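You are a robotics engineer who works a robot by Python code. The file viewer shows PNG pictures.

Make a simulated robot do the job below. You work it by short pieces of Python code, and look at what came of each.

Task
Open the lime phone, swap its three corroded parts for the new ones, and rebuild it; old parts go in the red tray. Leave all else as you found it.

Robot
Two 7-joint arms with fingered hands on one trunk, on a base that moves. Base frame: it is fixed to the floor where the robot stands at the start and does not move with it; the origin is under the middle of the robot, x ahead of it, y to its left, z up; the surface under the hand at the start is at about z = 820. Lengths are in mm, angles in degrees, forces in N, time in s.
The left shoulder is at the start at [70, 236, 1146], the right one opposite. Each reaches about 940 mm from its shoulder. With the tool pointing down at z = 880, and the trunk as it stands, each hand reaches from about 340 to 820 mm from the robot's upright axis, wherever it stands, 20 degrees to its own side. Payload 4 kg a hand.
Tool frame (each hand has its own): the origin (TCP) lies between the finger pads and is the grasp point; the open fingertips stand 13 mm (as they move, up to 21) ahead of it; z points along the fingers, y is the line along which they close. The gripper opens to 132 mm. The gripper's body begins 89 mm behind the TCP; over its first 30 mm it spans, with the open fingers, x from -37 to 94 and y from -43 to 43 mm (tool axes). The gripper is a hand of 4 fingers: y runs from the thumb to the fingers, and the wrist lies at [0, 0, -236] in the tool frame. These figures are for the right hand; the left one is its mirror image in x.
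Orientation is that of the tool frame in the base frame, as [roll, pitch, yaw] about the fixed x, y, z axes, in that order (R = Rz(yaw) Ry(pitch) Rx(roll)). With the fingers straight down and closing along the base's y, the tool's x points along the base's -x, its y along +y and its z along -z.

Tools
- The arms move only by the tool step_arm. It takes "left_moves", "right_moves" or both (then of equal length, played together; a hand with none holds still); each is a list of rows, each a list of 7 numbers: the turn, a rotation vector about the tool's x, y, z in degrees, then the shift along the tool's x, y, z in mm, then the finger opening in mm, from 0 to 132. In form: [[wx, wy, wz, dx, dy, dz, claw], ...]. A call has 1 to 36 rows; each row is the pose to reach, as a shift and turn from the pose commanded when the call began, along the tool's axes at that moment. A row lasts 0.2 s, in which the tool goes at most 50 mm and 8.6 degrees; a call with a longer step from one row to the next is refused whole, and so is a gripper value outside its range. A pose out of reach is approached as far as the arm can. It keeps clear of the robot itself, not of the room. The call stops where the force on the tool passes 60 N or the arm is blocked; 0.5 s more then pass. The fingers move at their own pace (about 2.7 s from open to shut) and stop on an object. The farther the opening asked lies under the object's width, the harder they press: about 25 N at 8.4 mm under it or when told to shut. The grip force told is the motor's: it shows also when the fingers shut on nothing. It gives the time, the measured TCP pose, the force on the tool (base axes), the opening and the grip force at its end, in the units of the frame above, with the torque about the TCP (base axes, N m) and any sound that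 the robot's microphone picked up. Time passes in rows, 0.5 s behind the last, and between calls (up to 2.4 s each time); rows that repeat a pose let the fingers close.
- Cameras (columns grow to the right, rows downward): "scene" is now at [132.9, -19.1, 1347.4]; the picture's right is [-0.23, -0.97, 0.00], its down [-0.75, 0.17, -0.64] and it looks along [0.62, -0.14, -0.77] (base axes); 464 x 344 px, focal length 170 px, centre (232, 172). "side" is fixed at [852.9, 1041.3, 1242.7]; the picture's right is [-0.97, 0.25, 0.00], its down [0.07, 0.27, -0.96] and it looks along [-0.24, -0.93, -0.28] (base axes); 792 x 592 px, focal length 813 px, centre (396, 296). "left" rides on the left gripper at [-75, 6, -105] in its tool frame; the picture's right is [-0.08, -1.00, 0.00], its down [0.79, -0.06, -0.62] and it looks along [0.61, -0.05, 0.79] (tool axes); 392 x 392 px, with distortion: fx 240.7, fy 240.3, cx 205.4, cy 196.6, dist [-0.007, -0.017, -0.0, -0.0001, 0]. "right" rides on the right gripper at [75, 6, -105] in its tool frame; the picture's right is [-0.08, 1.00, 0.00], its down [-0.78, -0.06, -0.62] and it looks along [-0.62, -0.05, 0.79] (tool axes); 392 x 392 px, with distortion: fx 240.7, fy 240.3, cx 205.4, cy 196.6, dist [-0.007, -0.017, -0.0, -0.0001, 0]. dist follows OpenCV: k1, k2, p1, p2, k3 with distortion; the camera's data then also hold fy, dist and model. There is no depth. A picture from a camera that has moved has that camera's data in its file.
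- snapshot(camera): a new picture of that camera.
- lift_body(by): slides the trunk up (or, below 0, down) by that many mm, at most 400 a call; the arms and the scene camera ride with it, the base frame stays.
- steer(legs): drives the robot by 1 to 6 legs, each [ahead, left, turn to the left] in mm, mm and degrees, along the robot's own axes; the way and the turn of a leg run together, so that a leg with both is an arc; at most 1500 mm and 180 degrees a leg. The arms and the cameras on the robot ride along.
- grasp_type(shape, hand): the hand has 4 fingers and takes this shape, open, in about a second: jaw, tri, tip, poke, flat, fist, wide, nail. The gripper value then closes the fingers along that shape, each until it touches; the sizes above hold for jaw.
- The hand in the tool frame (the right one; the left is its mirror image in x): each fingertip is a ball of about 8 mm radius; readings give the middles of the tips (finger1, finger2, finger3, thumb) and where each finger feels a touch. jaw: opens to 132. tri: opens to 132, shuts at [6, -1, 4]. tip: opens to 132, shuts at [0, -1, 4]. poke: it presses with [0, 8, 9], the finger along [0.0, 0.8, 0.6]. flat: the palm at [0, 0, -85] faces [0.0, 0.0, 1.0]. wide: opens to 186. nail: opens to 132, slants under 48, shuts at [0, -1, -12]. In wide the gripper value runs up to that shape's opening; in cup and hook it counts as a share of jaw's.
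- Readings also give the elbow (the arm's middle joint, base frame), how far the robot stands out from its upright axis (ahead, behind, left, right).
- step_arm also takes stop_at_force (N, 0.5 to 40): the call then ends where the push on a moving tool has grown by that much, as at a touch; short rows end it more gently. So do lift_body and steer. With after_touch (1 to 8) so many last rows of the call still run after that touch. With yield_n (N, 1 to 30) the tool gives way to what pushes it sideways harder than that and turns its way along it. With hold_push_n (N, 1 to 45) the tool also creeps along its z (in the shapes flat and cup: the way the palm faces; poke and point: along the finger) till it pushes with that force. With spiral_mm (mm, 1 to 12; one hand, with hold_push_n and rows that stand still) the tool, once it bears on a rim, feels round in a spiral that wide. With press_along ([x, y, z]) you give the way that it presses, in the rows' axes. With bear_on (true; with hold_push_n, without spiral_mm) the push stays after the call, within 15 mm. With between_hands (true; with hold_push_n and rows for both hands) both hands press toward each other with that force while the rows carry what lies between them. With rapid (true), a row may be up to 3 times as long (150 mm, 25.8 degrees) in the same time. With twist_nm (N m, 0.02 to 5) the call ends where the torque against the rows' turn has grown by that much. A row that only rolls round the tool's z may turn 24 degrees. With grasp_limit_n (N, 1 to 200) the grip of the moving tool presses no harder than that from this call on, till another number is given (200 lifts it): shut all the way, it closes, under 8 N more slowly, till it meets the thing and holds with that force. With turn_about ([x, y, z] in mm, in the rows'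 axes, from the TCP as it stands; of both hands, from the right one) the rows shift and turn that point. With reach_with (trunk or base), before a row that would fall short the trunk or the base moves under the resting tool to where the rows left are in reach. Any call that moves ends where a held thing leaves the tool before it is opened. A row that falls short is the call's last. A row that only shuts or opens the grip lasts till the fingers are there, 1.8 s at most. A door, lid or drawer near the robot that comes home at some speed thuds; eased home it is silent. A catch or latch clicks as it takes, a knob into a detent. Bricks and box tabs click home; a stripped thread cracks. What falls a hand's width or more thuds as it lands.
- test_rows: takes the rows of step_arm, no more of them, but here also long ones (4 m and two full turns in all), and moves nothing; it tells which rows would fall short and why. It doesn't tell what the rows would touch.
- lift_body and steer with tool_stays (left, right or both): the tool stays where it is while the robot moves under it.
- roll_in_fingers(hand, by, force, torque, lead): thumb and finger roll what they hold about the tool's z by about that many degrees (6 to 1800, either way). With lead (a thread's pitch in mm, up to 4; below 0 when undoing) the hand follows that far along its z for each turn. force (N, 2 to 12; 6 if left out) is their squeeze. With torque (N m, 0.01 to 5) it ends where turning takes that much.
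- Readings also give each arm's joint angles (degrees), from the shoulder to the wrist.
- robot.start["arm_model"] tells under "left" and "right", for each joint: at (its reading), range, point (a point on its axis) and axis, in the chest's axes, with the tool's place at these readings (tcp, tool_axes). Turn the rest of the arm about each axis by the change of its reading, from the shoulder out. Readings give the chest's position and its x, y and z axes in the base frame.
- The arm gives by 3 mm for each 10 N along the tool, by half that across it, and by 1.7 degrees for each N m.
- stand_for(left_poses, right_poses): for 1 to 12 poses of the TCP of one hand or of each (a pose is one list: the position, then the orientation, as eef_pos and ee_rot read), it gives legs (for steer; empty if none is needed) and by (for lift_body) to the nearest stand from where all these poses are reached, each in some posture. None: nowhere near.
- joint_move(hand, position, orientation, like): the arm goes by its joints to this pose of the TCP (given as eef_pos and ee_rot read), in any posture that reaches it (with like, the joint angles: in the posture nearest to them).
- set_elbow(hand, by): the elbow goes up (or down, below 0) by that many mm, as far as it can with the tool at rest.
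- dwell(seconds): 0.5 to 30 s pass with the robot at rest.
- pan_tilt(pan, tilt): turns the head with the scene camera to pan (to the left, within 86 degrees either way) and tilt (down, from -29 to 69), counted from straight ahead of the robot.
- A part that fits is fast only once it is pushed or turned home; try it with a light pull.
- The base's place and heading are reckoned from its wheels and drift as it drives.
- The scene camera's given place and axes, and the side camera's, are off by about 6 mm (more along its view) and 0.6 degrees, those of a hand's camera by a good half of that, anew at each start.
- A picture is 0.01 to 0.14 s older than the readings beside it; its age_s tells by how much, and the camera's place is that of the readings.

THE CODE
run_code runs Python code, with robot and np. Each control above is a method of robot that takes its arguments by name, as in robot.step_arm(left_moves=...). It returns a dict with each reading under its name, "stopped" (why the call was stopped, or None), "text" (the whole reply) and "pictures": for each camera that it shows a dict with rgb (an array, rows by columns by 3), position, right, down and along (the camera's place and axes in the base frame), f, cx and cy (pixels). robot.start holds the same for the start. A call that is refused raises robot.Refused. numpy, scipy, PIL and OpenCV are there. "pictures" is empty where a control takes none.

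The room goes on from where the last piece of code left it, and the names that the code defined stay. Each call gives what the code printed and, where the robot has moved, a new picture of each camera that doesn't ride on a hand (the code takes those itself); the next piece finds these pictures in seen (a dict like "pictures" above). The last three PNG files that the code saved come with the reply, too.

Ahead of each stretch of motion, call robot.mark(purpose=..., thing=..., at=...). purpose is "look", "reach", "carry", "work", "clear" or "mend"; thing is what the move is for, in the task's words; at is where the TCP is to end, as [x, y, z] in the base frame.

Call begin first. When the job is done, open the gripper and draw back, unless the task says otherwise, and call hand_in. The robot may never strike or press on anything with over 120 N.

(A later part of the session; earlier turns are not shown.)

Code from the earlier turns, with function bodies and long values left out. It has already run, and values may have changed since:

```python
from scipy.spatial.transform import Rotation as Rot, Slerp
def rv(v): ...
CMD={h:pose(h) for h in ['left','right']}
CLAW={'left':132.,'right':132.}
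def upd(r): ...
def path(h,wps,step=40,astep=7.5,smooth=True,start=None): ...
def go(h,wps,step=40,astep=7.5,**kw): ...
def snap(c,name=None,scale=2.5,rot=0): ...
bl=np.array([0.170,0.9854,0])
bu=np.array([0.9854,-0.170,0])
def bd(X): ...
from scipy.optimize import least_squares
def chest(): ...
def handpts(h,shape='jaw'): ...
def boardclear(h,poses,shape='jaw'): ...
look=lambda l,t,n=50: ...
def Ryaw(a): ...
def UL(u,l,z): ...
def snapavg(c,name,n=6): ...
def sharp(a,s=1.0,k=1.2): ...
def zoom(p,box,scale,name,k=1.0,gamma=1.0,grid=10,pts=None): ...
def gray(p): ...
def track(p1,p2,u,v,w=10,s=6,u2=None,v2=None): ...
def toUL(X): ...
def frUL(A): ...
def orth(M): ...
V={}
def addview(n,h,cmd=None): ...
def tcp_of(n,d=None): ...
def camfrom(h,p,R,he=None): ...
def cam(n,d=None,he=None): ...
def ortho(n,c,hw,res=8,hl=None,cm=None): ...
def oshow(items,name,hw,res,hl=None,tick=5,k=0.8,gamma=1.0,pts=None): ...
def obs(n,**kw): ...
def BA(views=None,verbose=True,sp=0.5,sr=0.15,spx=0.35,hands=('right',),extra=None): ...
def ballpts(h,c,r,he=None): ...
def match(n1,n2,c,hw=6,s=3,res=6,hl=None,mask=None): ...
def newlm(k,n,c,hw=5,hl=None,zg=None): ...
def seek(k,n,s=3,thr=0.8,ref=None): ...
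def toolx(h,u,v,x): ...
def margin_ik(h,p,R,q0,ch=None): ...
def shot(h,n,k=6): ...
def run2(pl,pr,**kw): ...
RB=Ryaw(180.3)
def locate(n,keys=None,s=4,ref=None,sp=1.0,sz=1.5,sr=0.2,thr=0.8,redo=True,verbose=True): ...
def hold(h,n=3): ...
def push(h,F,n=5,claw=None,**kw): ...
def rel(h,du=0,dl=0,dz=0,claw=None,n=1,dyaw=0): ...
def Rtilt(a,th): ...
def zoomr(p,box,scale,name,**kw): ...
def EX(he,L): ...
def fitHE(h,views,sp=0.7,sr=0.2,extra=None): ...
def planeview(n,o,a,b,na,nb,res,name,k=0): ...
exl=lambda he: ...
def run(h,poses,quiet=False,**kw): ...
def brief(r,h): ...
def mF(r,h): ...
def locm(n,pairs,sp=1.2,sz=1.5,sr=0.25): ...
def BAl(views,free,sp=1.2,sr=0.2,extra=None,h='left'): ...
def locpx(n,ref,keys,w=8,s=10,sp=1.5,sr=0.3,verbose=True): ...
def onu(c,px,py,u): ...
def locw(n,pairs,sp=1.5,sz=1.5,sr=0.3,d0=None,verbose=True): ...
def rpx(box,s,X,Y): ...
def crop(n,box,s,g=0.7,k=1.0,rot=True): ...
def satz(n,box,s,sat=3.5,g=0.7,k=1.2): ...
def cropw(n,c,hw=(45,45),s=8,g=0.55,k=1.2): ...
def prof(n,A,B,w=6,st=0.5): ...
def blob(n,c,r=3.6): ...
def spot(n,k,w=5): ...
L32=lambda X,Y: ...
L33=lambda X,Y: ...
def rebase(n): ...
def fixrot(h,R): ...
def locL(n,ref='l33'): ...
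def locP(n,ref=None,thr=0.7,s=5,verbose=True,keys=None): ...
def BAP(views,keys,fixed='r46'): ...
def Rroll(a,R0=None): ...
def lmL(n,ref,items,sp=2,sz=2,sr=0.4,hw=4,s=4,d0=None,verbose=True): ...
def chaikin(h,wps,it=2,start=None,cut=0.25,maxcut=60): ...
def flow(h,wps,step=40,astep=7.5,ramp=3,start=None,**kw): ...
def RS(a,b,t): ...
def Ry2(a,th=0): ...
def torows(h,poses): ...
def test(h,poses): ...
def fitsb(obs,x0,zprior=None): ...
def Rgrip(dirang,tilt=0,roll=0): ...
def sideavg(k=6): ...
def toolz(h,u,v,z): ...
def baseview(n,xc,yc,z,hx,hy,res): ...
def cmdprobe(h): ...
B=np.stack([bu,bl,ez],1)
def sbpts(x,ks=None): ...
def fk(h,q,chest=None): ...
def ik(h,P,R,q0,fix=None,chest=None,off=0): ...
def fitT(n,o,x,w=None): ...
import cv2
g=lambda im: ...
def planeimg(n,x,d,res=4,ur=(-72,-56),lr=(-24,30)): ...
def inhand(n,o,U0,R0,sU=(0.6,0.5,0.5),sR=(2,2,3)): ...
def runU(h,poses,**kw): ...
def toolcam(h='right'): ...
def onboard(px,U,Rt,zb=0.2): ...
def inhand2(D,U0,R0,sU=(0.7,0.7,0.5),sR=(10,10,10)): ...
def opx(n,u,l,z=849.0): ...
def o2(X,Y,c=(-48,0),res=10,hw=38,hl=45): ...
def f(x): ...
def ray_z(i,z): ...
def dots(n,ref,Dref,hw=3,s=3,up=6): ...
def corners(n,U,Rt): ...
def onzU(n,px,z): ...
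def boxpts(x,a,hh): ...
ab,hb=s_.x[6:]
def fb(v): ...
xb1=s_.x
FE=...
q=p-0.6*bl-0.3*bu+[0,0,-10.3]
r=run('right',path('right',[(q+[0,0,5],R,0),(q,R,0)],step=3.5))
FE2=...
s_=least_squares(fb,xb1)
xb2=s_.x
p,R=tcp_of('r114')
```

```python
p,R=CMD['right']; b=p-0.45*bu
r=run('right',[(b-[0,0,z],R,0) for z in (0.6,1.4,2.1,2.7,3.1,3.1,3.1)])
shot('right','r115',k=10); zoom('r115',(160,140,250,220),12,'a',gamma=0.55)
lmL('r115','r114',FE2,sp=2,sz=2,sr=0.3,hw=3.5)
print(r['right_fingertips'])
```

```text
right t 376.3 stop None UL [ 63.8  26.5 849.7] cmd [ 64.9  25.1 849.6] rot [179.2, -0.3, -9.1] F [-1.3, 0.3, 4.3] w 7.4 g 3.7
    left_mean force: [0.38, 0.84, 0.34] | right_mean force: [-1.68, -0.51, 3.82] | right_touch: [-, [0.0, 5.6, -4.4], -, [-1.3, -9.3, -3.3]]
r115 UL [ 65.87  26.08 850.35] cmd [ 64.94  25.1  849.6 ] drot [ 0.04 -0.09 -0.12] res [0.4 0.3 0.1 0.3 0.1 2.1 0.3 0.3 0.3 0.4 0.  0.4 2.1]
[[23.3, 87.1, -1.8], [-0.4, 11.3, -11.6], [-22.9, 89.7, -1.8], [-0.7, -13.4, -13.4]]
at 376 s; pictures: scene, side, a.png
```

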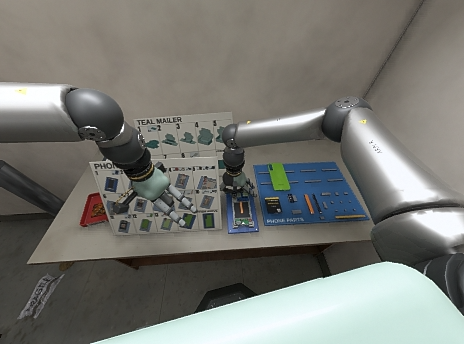

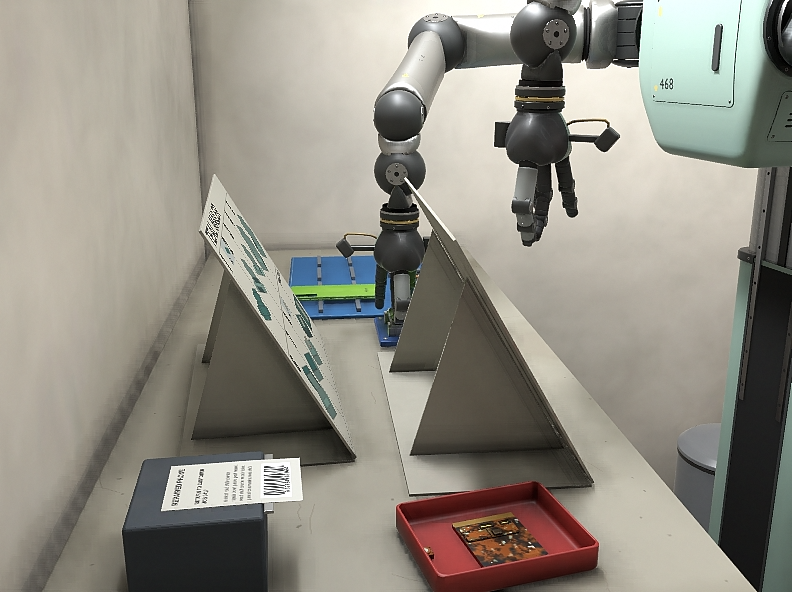

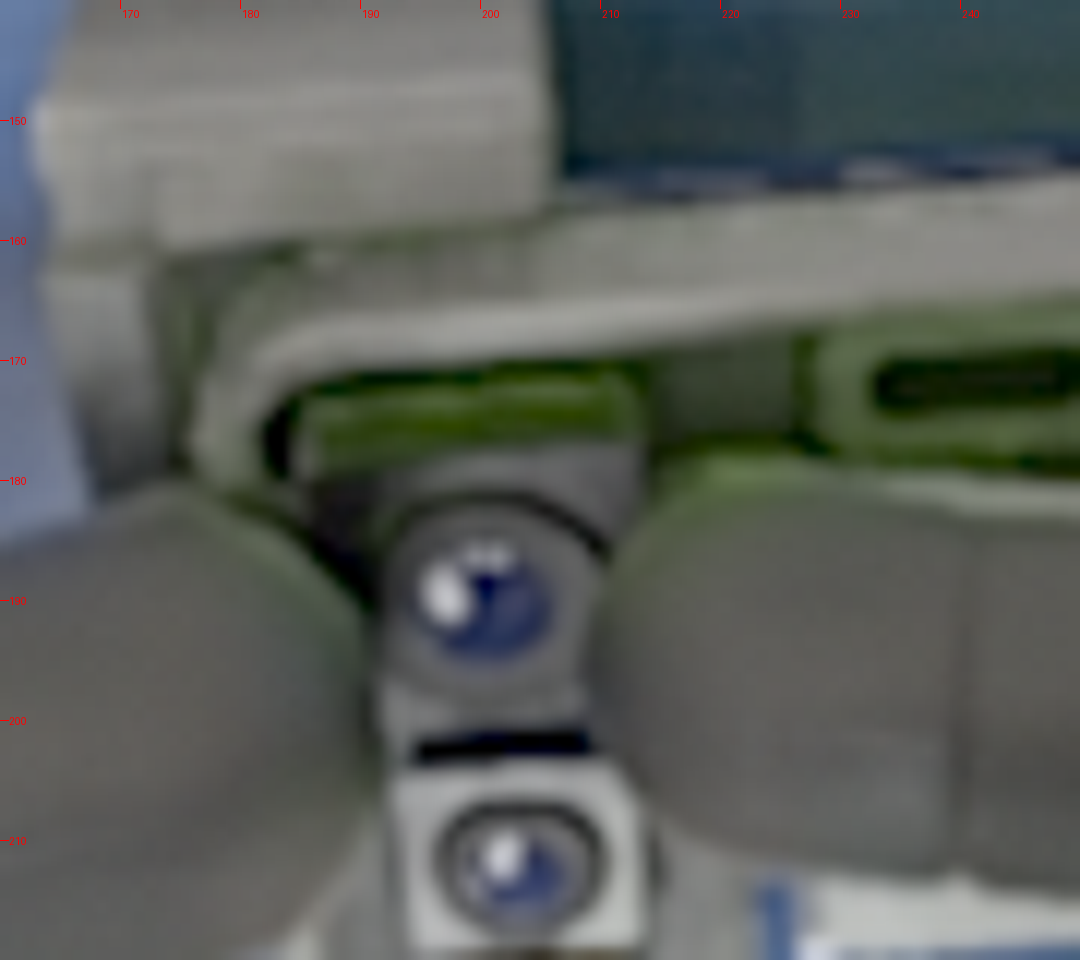

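```python
p,R=CMD['right']; b=p-0.5*bu
robot.mark(purpose='work',thing='new camera',at=[float(x) for x in UL(65.7,33,852)])
r=run('right',[(b+[0,0,1.2],R,0),(b+[0,0,1.2],R,0),(b+[0,0,1.2],R,11),(b+[0,0,3],R,11),(b+[0,0,6.5],R,11),(b+[0,0,8],R,11)],grasp_limit_n=20)
shot('right','r116',k=10); zoom('r116',(160,140,250,220),12,'a',gamma=0.55)
lmL('r116','r114',FE2,sp=2,sz=2,sr=0.3,hw=3.5)
oshow([('r116',(60,26,855)),('r55',(60,26,853.8))],'b',22,16,hl=16,gamma=0.6)
print(r['right_fingertips'])
```

```text
right t 378.4 stop None UL [ 64.3  25.2 859.1] cmd [ 64.4  25.1 857.6] rot [179.1, -0.3, -9.2] F [0.1, 0.8, -0.2] w 11.0 g 0.1
r116 UL [ 65.76  26.31 857.26] cmd [ 64.44  25.1  857.6 ] drot [-0.12  0.09 -0.11] res [0.6 0.1 0.  0.2 0.2 1.9 0.7 0.2 0.3 0.1 0.1 0.6 1.8]
[[23.4, 102.3, -12.0], [-0.2, 12.4, -10.5], [-22.2, 100.6, -10.6], [-0.6, -15.0, -13.3]]
at 378 s; pictures: scene, side, a.png, b.png
```

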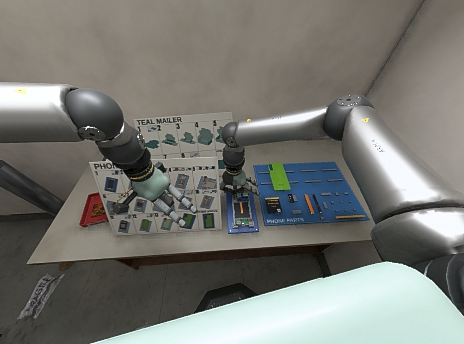

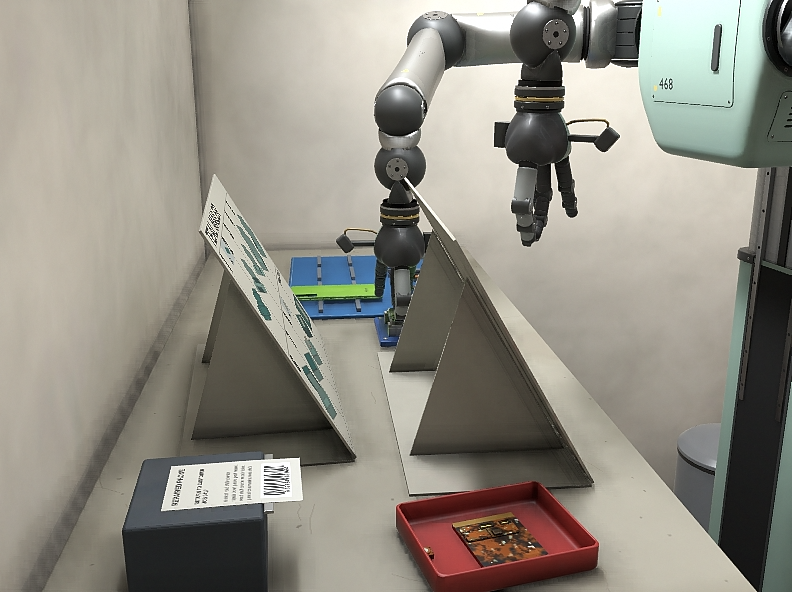

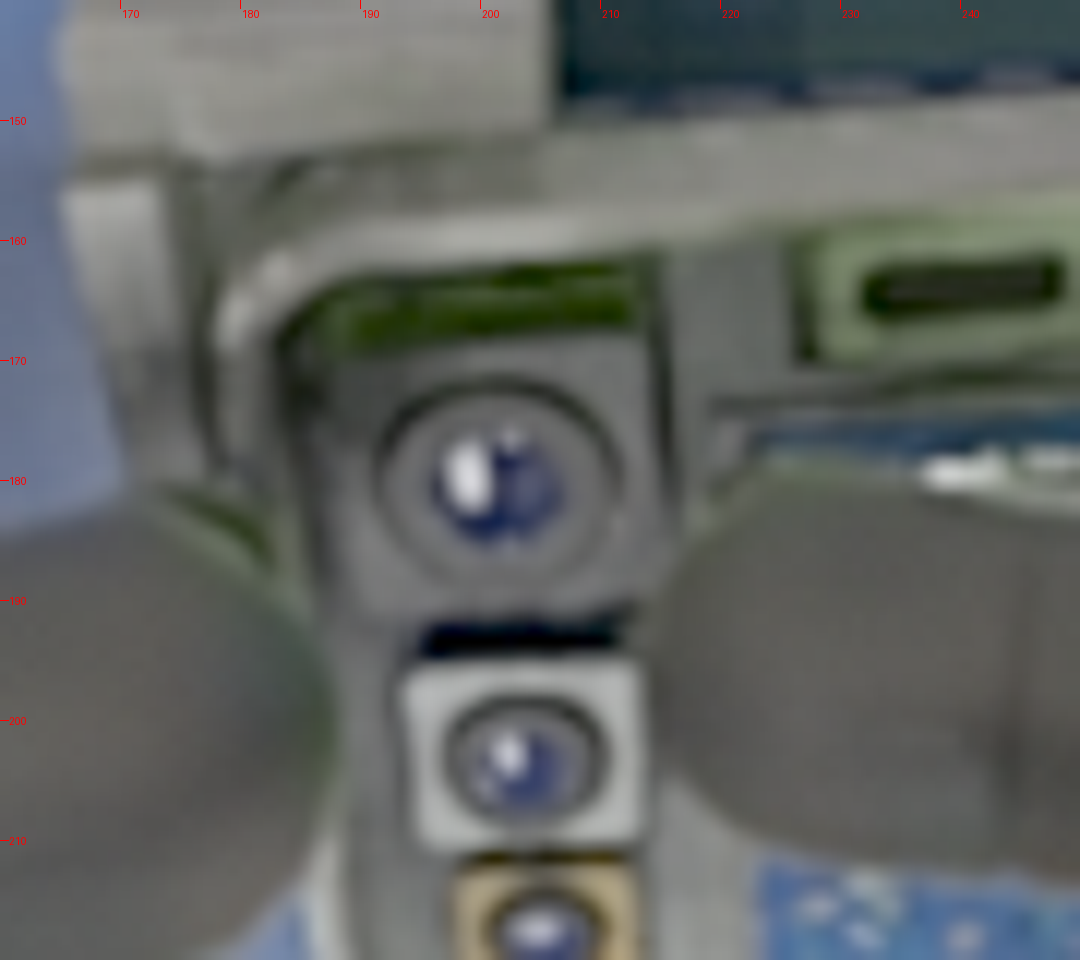

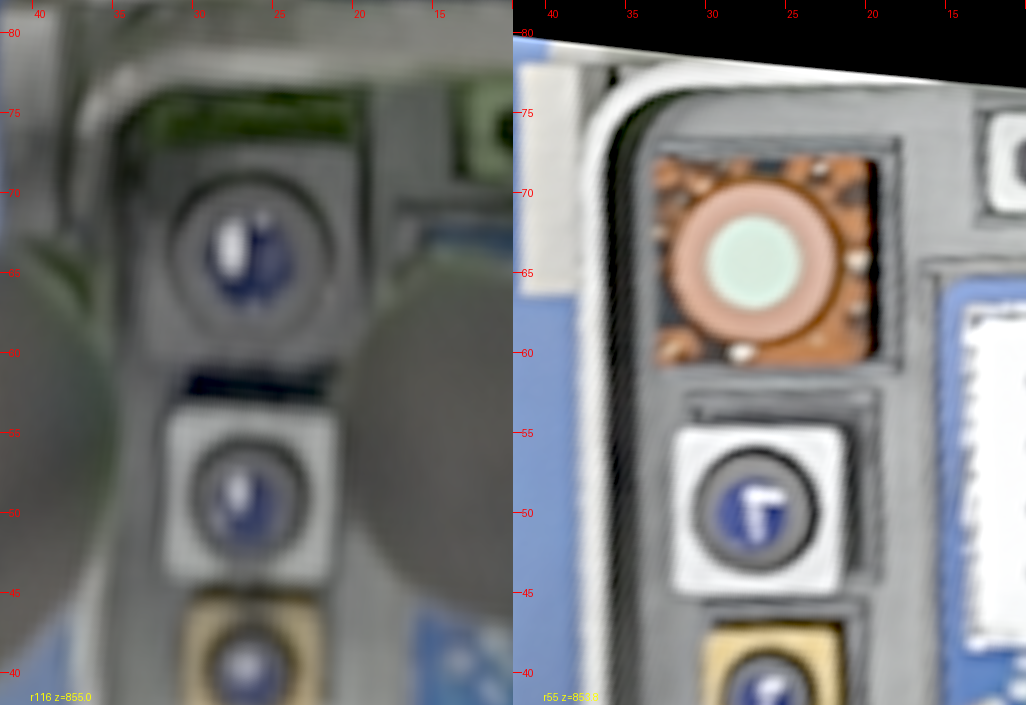

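```python
p,R=CMD['right']; OFFR=p-tcp_of('r116')[0]; OFFR[2]=0
RPz=rv(2.5*bu)@R
P1=UL(66.0,38.0,0)+OFFR
ps=path('right',[(P1+[0,0,857.2],RPz,9),(P1+[0,0,854.8],RPz,9)],step=5)
ps+=[(P1+[0,0,z],RPz,9) for z in (854.0,853.3,852.6,852.0,851.4,851.4,851.4)]
r=run('right',ps)
shot('right','r117',k=8); zoom('r117',(170,140,260,220),12,'a',gamma=0.55)
lmL('r117','r116',FE2,sp=2,sz=2,sr=0.4,hw=3.5); print(r['right_fingertips'])
```

```text
right t 380.7 stop None UL [ 63.5  37.7 851.7] cmd [ 64.7  36.8 851.4] rot [-178.6, -0.3, -9.3] F [-1.0, 0.9, 0.9] w 8.8 g 0.1
    left_mean force: [0.28, 0.14, 0.07] | right_mean force: [-0.44, 0.71, 0.93] | right_touch: [-, [0.7, 12.2, -2.6], -, -] | heard: snap
r117 UL [ 65.42  37.09 851.18] cmd [ 64.68  36.78 851.4 ] drot [-0.27 -0.   -0.08] res [1.2 0.3 0.2 0.3 0.1 2.  0.5 0.7 0.3 0.3 0.3 0.5 0.5]
[[24.1, 100.3, -10.2], [-0.4, 12.1, -10.1], [-22.9, 103.0, -12.0], [0.5, -14.0, -12.6]]
at 381 s; pictures: scene, side, a.png
```

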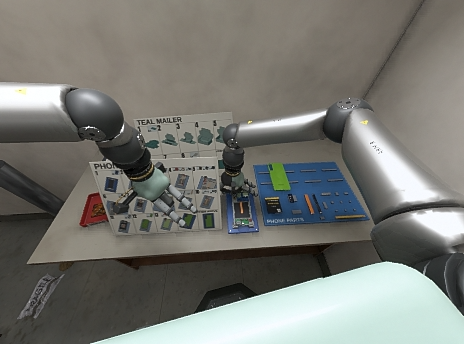

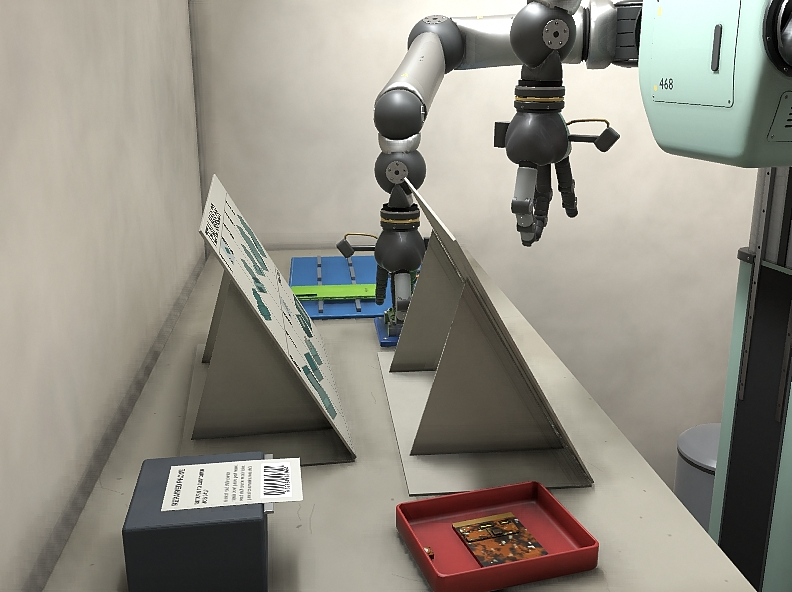

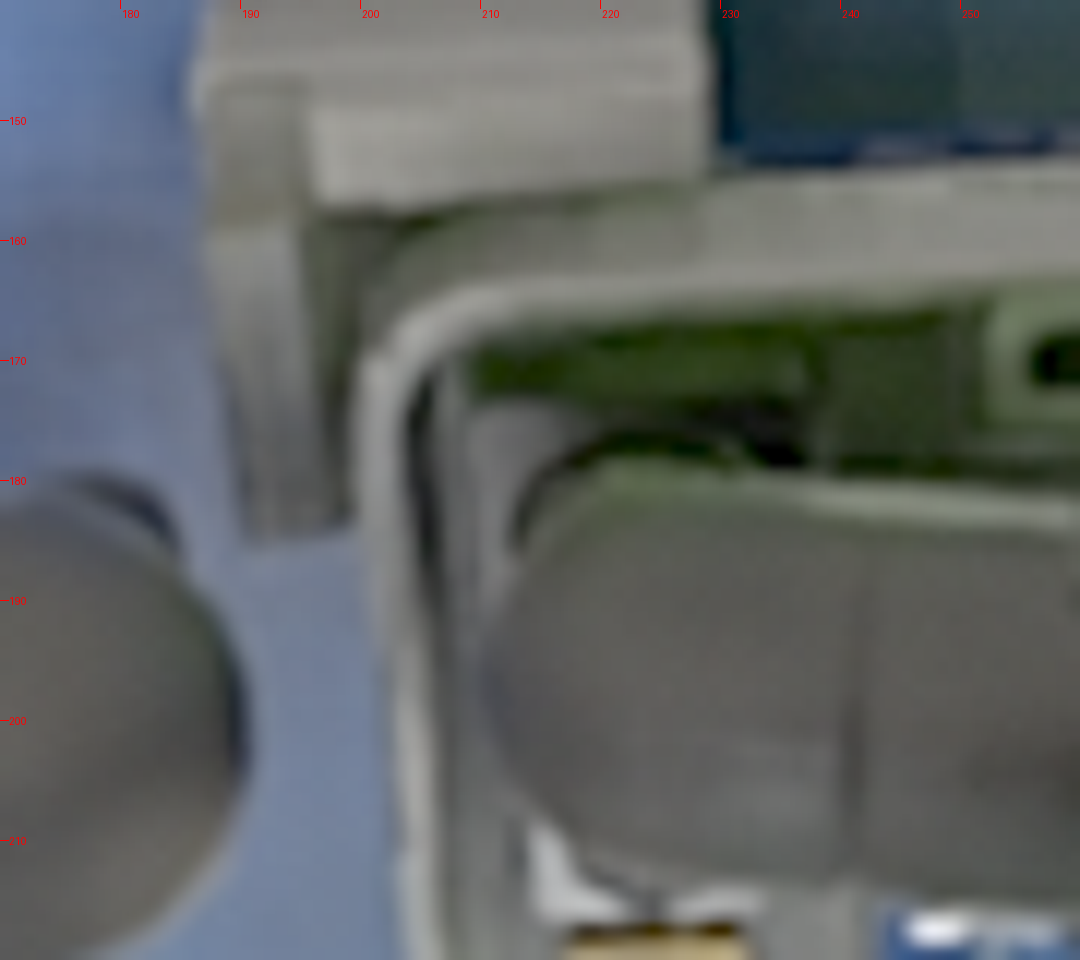

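```python
p,R=CMD['right']; P2=p-15.0*bu; P2[2]=0
robot.mark(purpose='mend',thing='silver camera',at=[float(x) for x in UL(50.5,37.5,850)])
ps=[(p+[0,0,1.5],R,9),(p+[0,0,4]-2*bu,R,9),(p+[0,0,5]-8*bu,R,9),(P2+1*bu+[0,0,855],R,9)]+[(P2+[0,0,z],R,9) for z in (853.2,852,851.2,850.5,849.9,849.4,849.4,849.4)]
r=run('right',ps)
shot('right','r118',k=8); zoom('r118',(170,120,270,220),10,'a',gamma=0.55)
lmL('r118','r116',FE2,sp=2,sz=2,sr=0.4,hw=3.5); print(r['right_fingertips'])
```

```text
right t 383.4 stop None UL [ 48.4  37.5 850.4] cmd [ 49.7  36.8 849.4] rot [-178.6, -0.3, -9.2] F [-0.2, -0.9, 4.9] w 9.3 g 0.0
    left_mean force: [0.27, 0.23, 0.2] | right_mean force: [0.69, -0.46, 3.16] | right_touch: [-, [-0.9, 11.9, -3.5], -, -] | heard: snap
r118 UL [ 50.7   37.6  849.86] cmd [ 49.68  36.78 849.4 ] drot [-0.09  0.2   0.05] res [1.2 1.  0.4 0.9 1.4 1.3 0.4 1.1 2.3]
[[24.1, 100.3, -10.2], [0.9, 11.6, -12.2], [-22.9, 103.0, -12.0], [0.5, -14.0, -12.6]]
at 383 s; pictures: scene, side, a.png
```

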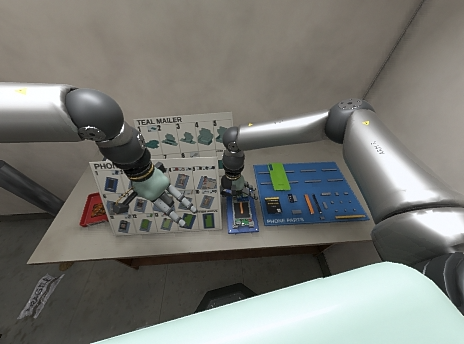

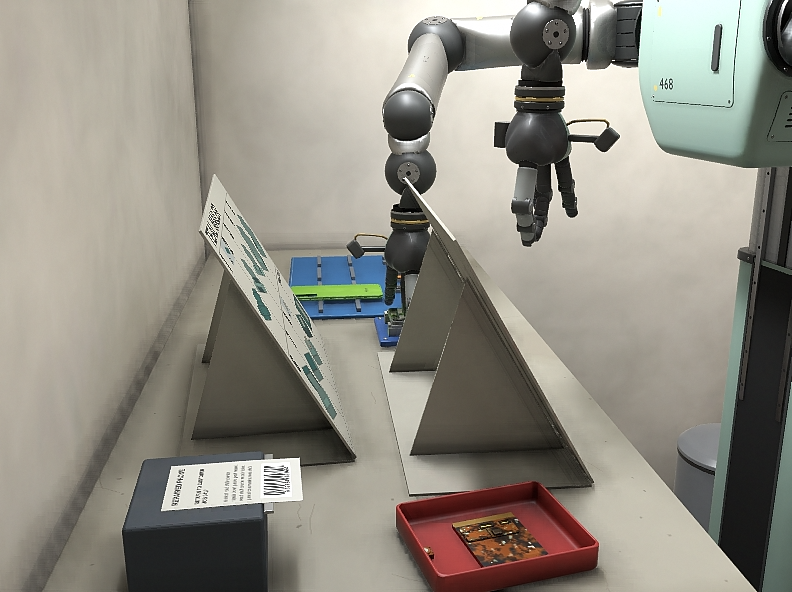

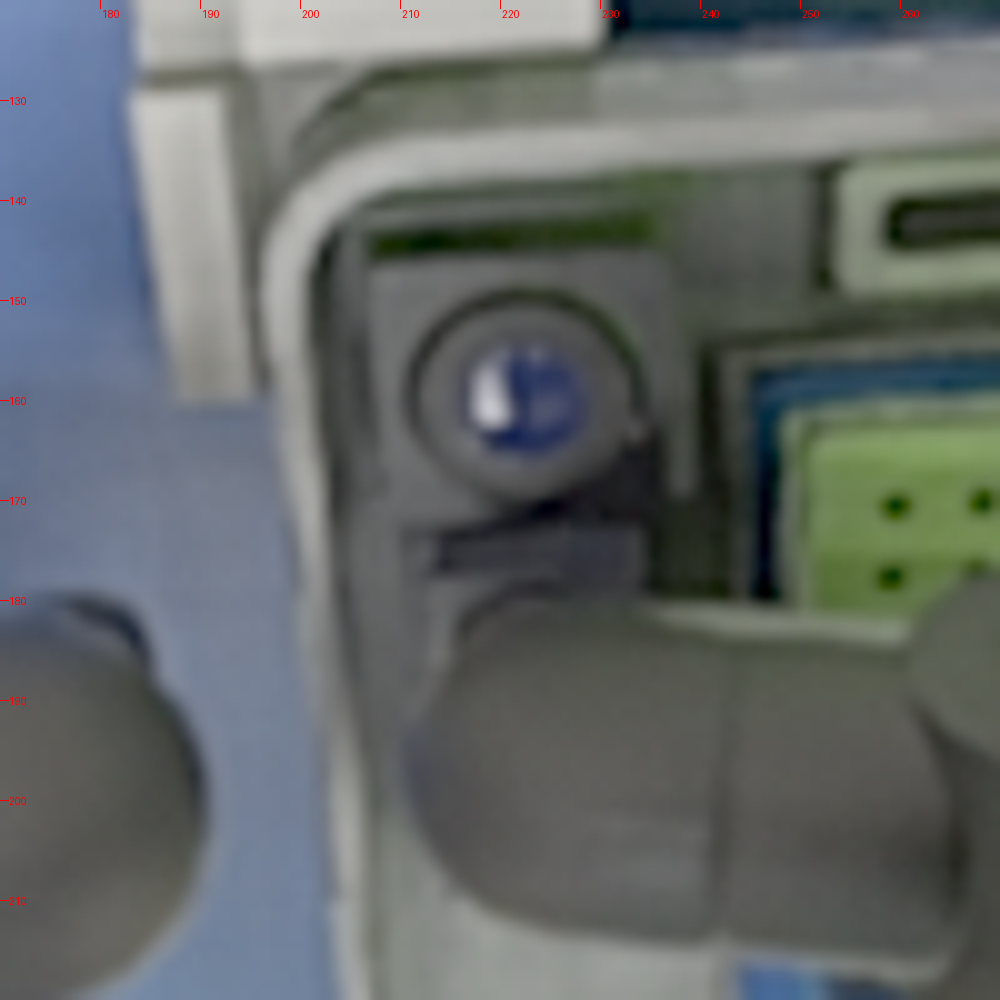

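```python
p,R=CMD['right']; P3=p-12.2*bu; P3[2]=0
robot.mark(purpose='mend',thing='gold camera',at=[float(x) for x in UL(38.5,37.5,849)])
ps=[(p+[0,0,1.8],R,9),(p+[0,0,4.5]-2*bu,R,9),(P3+3*bu+[0,0,854.5],R,9)]+[(P3+[0,0,z],R,9) for z in (852.8,851.2,850.2,849.4,848.7,848.7,848.7)]
r=run('right',ps)
shot('right','r119',k=8); zoom('r119',(170,110,280,220),9,'a',gamma=0.55)
lmL('r119','r118',FE2,sp=2,sz=2,sr=0.4,hw=3.5); print(r['right_fingertips'])
```

```text
right t 385.6 stop None UL [ 37.3  36.1 850.7] cmd [ 37.5  36.8 848.7] rot [-178.6, -0.3, -9.3] F [-0.9, -0.4, 2.1] w 9.0 g 0.2
    left_mean force: [-0.05, 0.16, 0.18] | right_mean force: [-0.18, -0.27, 1.78] | right_touch: [-, [0.5, 12.2, -3.7], -, -]
r119 UL [ 38.1   36.77 850.17] cmd [ 37.48  36.78 848.7 ] drot [ 0.08  0.25 -0.19] res [1.7 0.6 0.3 0.4 1.  0.9 0.4 0.5 1.5]
[[23.0, 101.0, -9.9], [0.4, 12.6, -10.9], [-22.9, 103.0, -12.0], [0.5, -14.0, -12.6]]
at 386 s; pictures: scene, side, a.png
```

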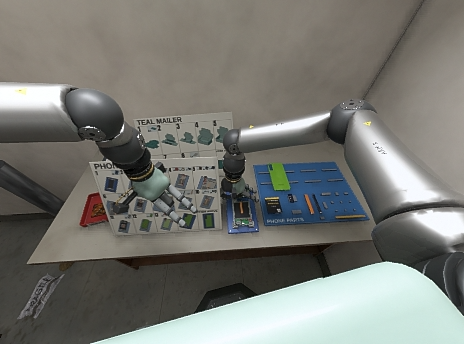

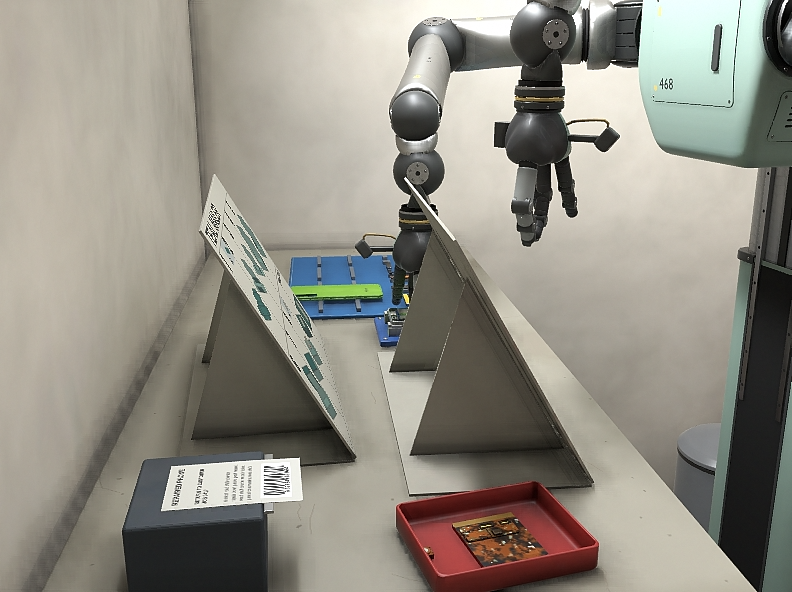

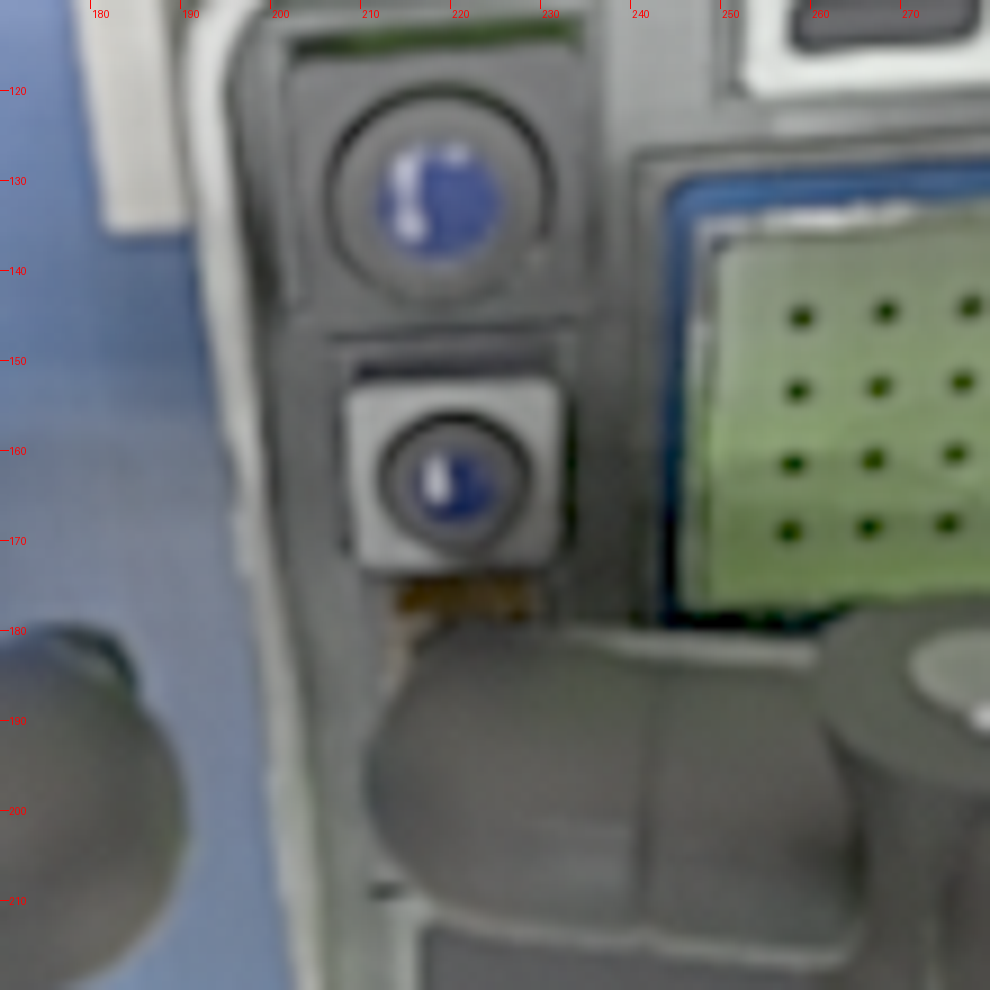

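```python
p,R=CMD['right']
r=run('right',[(p-[0,0,z],R,9) for z in (0.6,1.1,1.1,1.1)])
PBT=UL(2.5,-141.5,895)
robot.mark(purpose='reach',thing='new battery',at=[float(x) for x in UL(2.5,-141.5,851.5)])
p,R=CMD['right']
RBt=Rroll(-0.5)
ps=[(p+[0,0,2],R,9),(p+[0,0,7],R,9)]
ps+=flow('right',[(p+[0,0,45]-10*bl,R,30),(PBT+[0,0,5]+40*bl,RBt,70),(PBT,RBt,80)],step=35,ramp=2,start=(ps[-1][0],R))
r=run('right',ps)
upd(robot.grasp_type(shape='tip',hand='right')); CLAW['right']=132
shot('right','r120'); zoom('r120',(0,0,392,392),3,'a',gamma=0.8,grid=20)
```

```text
right t 386.6 stop None UL [ 37.3  36.  850.2] cmd [ 37.5  36.8 847.6] rot [-178.5, -0.4, -9.2] F [-0.5, -1.4, 5.5] w 9.1 g 0.1
    left_mean force: [0.15, -0.05, -0.16] | right_mean force: [-0.79, -1.77, 5.47] | right_touch: [-, [0.0, 11.7, -3.8], -, -]
right t 389.2 stop None UL [   4.  -140.9  895.8] cmd [   2.5 -141.5  895. ] rot [179.4, -0.3, -9.2] F [-0.4, 0.5, 0.4] w 60.9 g 0.1
at 390 s; pictures: scene, side, a.png
```

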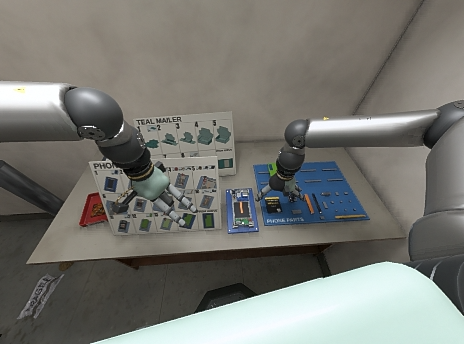

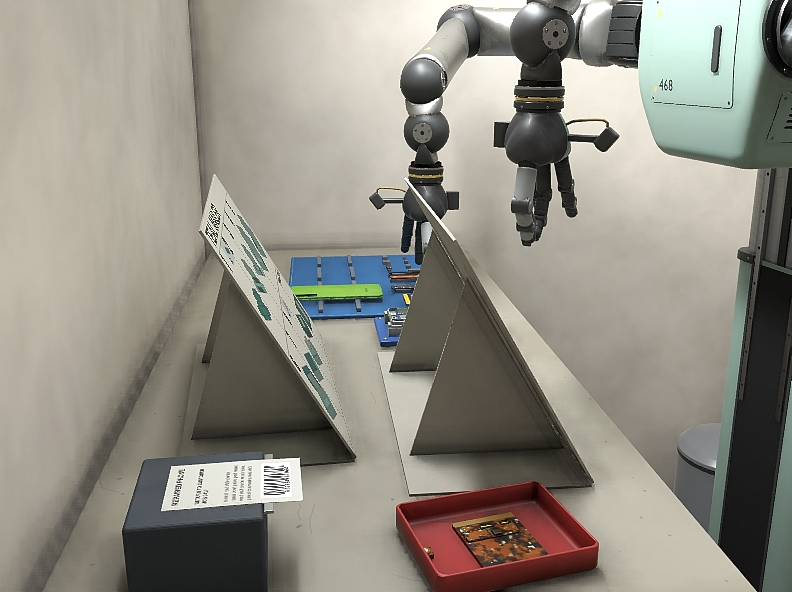

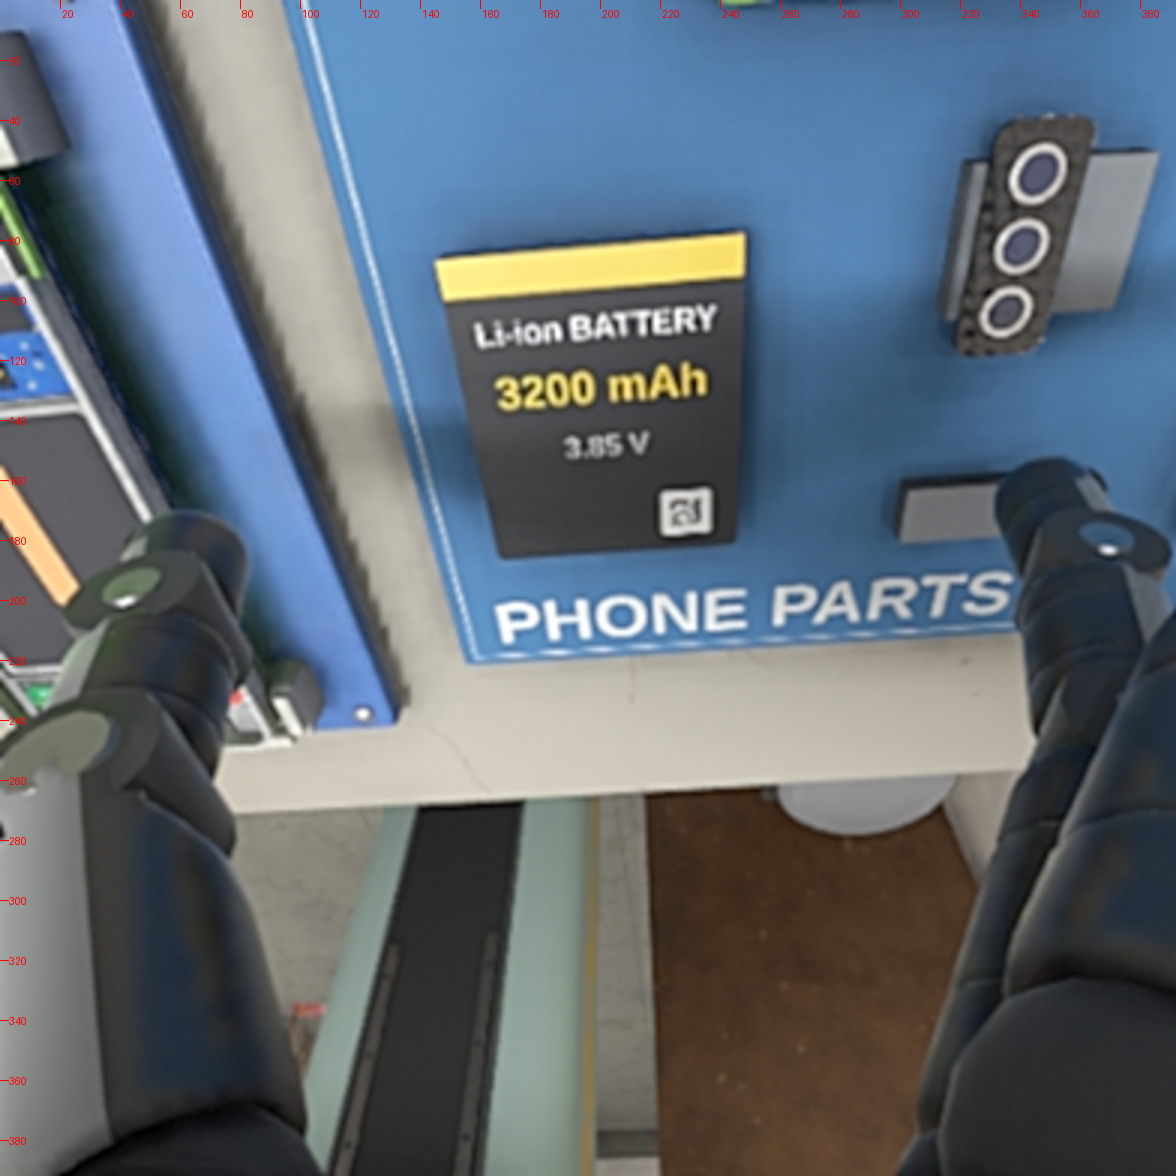

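```python
def edgefit(n,p0,p1,w=4,m=0.12,N=30,ch=None):
    """sub-pixel line through strongest gradient near the segment p0-p1 (pixel coords)"""
    im=V[n]['rgb']; p0=np.array(p0,float); p1=np.array(p1,float); t=(p1-p0)/np.linalg.norm(p1-p0); nn=np.array([-t[1],t[0]])
    ss=np.linspace(m,1-m,N); os_=np.arange(-w,w+.01,0.1); P=[]
    for s0 in ss:
        c=p0+(p1-p0)*s0; Q=c[None,None]+os_[:,None,None]*nn+np.linspace(-1.5,1.5,5)[None,:,None]*t-0.5
        pr=cv2.remap(im,Q[...,0].astype(np.float32),Q[...,1].astype(np.float32),cv2.INTER_CUBIC).mean(1)
        from scipy.ndimage import gaussian_filter1d
        gr=np.linalg.norm(gaussian_filter1d(pr if ch is None else pr@np.array(ch)[:,None],5,axis=0,order=1),axis=1); P.append(os_[np.argmax(gr)])
    P=np.array(P); s_=least_squares(lambda v:v[0]+v[1]*(ss-.5)-P,[np.median(P),0],loss='cauchy',f_scale=0.3).x
    return p0+nn*(s_[0]-s_[1]/2),p1+nn*(s_[0]+s_[1]/2)
def isect(a,b):
    A=np.array([a[1]-a[0],b[0]-b[1]]).T; t=np.linalg.solve(A,b[0]-a[0]); return a[0]+(a[1]-a[0])*t[0]
def quad(n,C,w=2.5):
    E=[edgefit(n,C[i],C[(i+1)%4],w) for i in range(4)]; return np.array([isect(E[i-1],E[i]) for i in range(4)])
Cq=quad('r120',np.array([(435,258),(746,232),(735,541),(500,557)])/3); print(Cq.round(2))
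for z in (837,838.5,840):
    cs=np.array([onzU('r120',c,z) for c in Cq]); print(z,cs.round(1).tolist(),'centre',cs.mean(0).round(2),'w',np.linalg.norm(cs[0]-cs[1]).round(2),np.linalg.norm(cs[3]-cs[2]).round(2),'len',np.linalg.norm(cs[0]-cs[3]).round(2),np.linalg.norm(cs[1]-cs[2]).round(2))
def yaw4(cs): return np.degrees([np.arctan2(-(cs[0]-cs[1])[0],(cs[0]-cs[1])[1]),np.arctan2(-(cs[3]-cs[2])[0],(cs[3]-cs[2])[1]),np.arctan2((cs[0]-cs[3])[1],(cs[0]-cs[3])[0]),np.arctan2((cs[1]-cs[2])[1],(cs[1]-cs[2])[0])])
print(yaw4(cs))
oshow([('l62',(-17,0,852.6))],'a',46,10,hl=45,gamma=0.7); oshow([('l96',(-17,0,849.5))],'b',46,10,hl=45,gamma=0.7)
```

```text
[[144.57  86.63]
 [248.27  77.84]
 [246.34 181.48]
 [166.08 186.72]]
837 [[36.8, -108.9], [36.8, -171.9], [-38.6, -172.5], [-38.5, -108.6]] centre [  -0.87 -140.49] w 62.95 63.92 len 75.38 75.33
838.5 [[37.2, -109.3], [37.1, -171.7], [-37.5, -172.3], [-37.5, -109.0]] centre [  -0.19 -140.57] w 62.35 63.31 len 74.66 74.61
840 [[37.5, -109.7], [37.4, -171.4], [-36.5, -172.1], [-36.4, -109.4]] centre [   0.5  -140.65] w 61.74 62.7 len 73.94 73.89
[-0.06 -0.02 -0.23  0.51]
at 390 s; pictures: a.png, b.png
```

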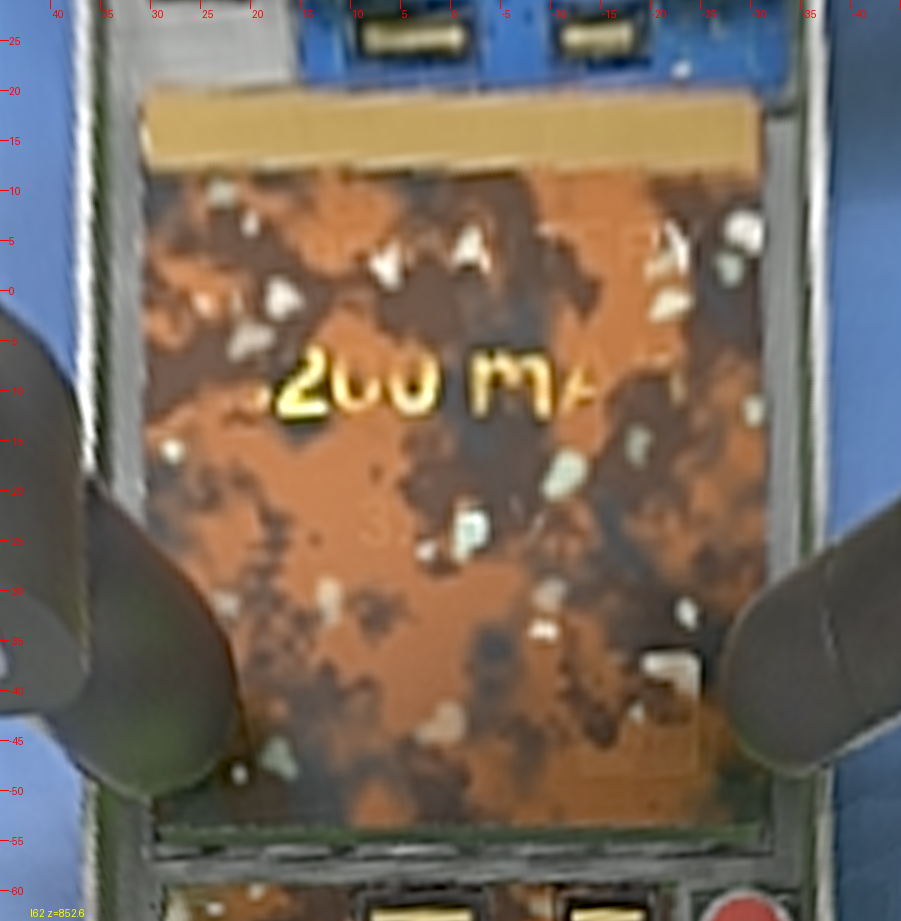

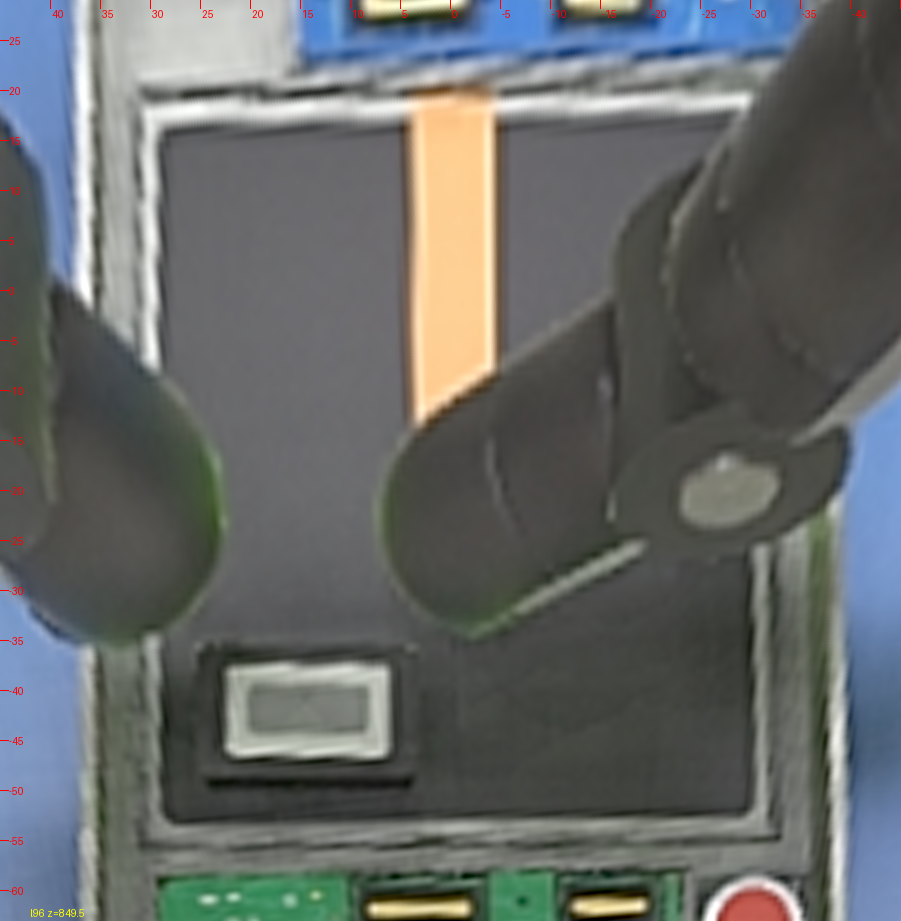

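```python
RBt=rv(-0.5*bu)@Ryaw(180.0)
tg=UL(0.0,-143.3,856.0)
p,R=CMD['right']; n=10
ss=np.cumsum([.4,.8,1,1,1,1,1,1,.7,.3]); ss/=ss[-1]
ps=[(p+(tg-p)*s0,RS(R,RBt,s0),max(48,132-10.5*(i+1))) for i,s0 in enumerate(ss)]
r=run('right',ps+[ps[-1]],grasp_limit_n=6)
shot('right','r121'); zoom('r121',(90,60,310,250),5,'a',gamma=0.7)
print(r['right_fingertips'])
```

```text
right t 392.8 stop None UL [  -1.7 -144.5  855.4] cmd [   0.  -143.3  856. ] rot [179.4, -0.3, -9.7] F [0.2, 0.0, -0.3] w 48.5 g 0.0
[[22.7, 101.3, -9.5], [0.0, 31.2, 5.1], [-22.9, 103.0, -12.0], [-0.4, -35.6, 3.8]]
at 393 s; pictures: scene, side, a.png
```

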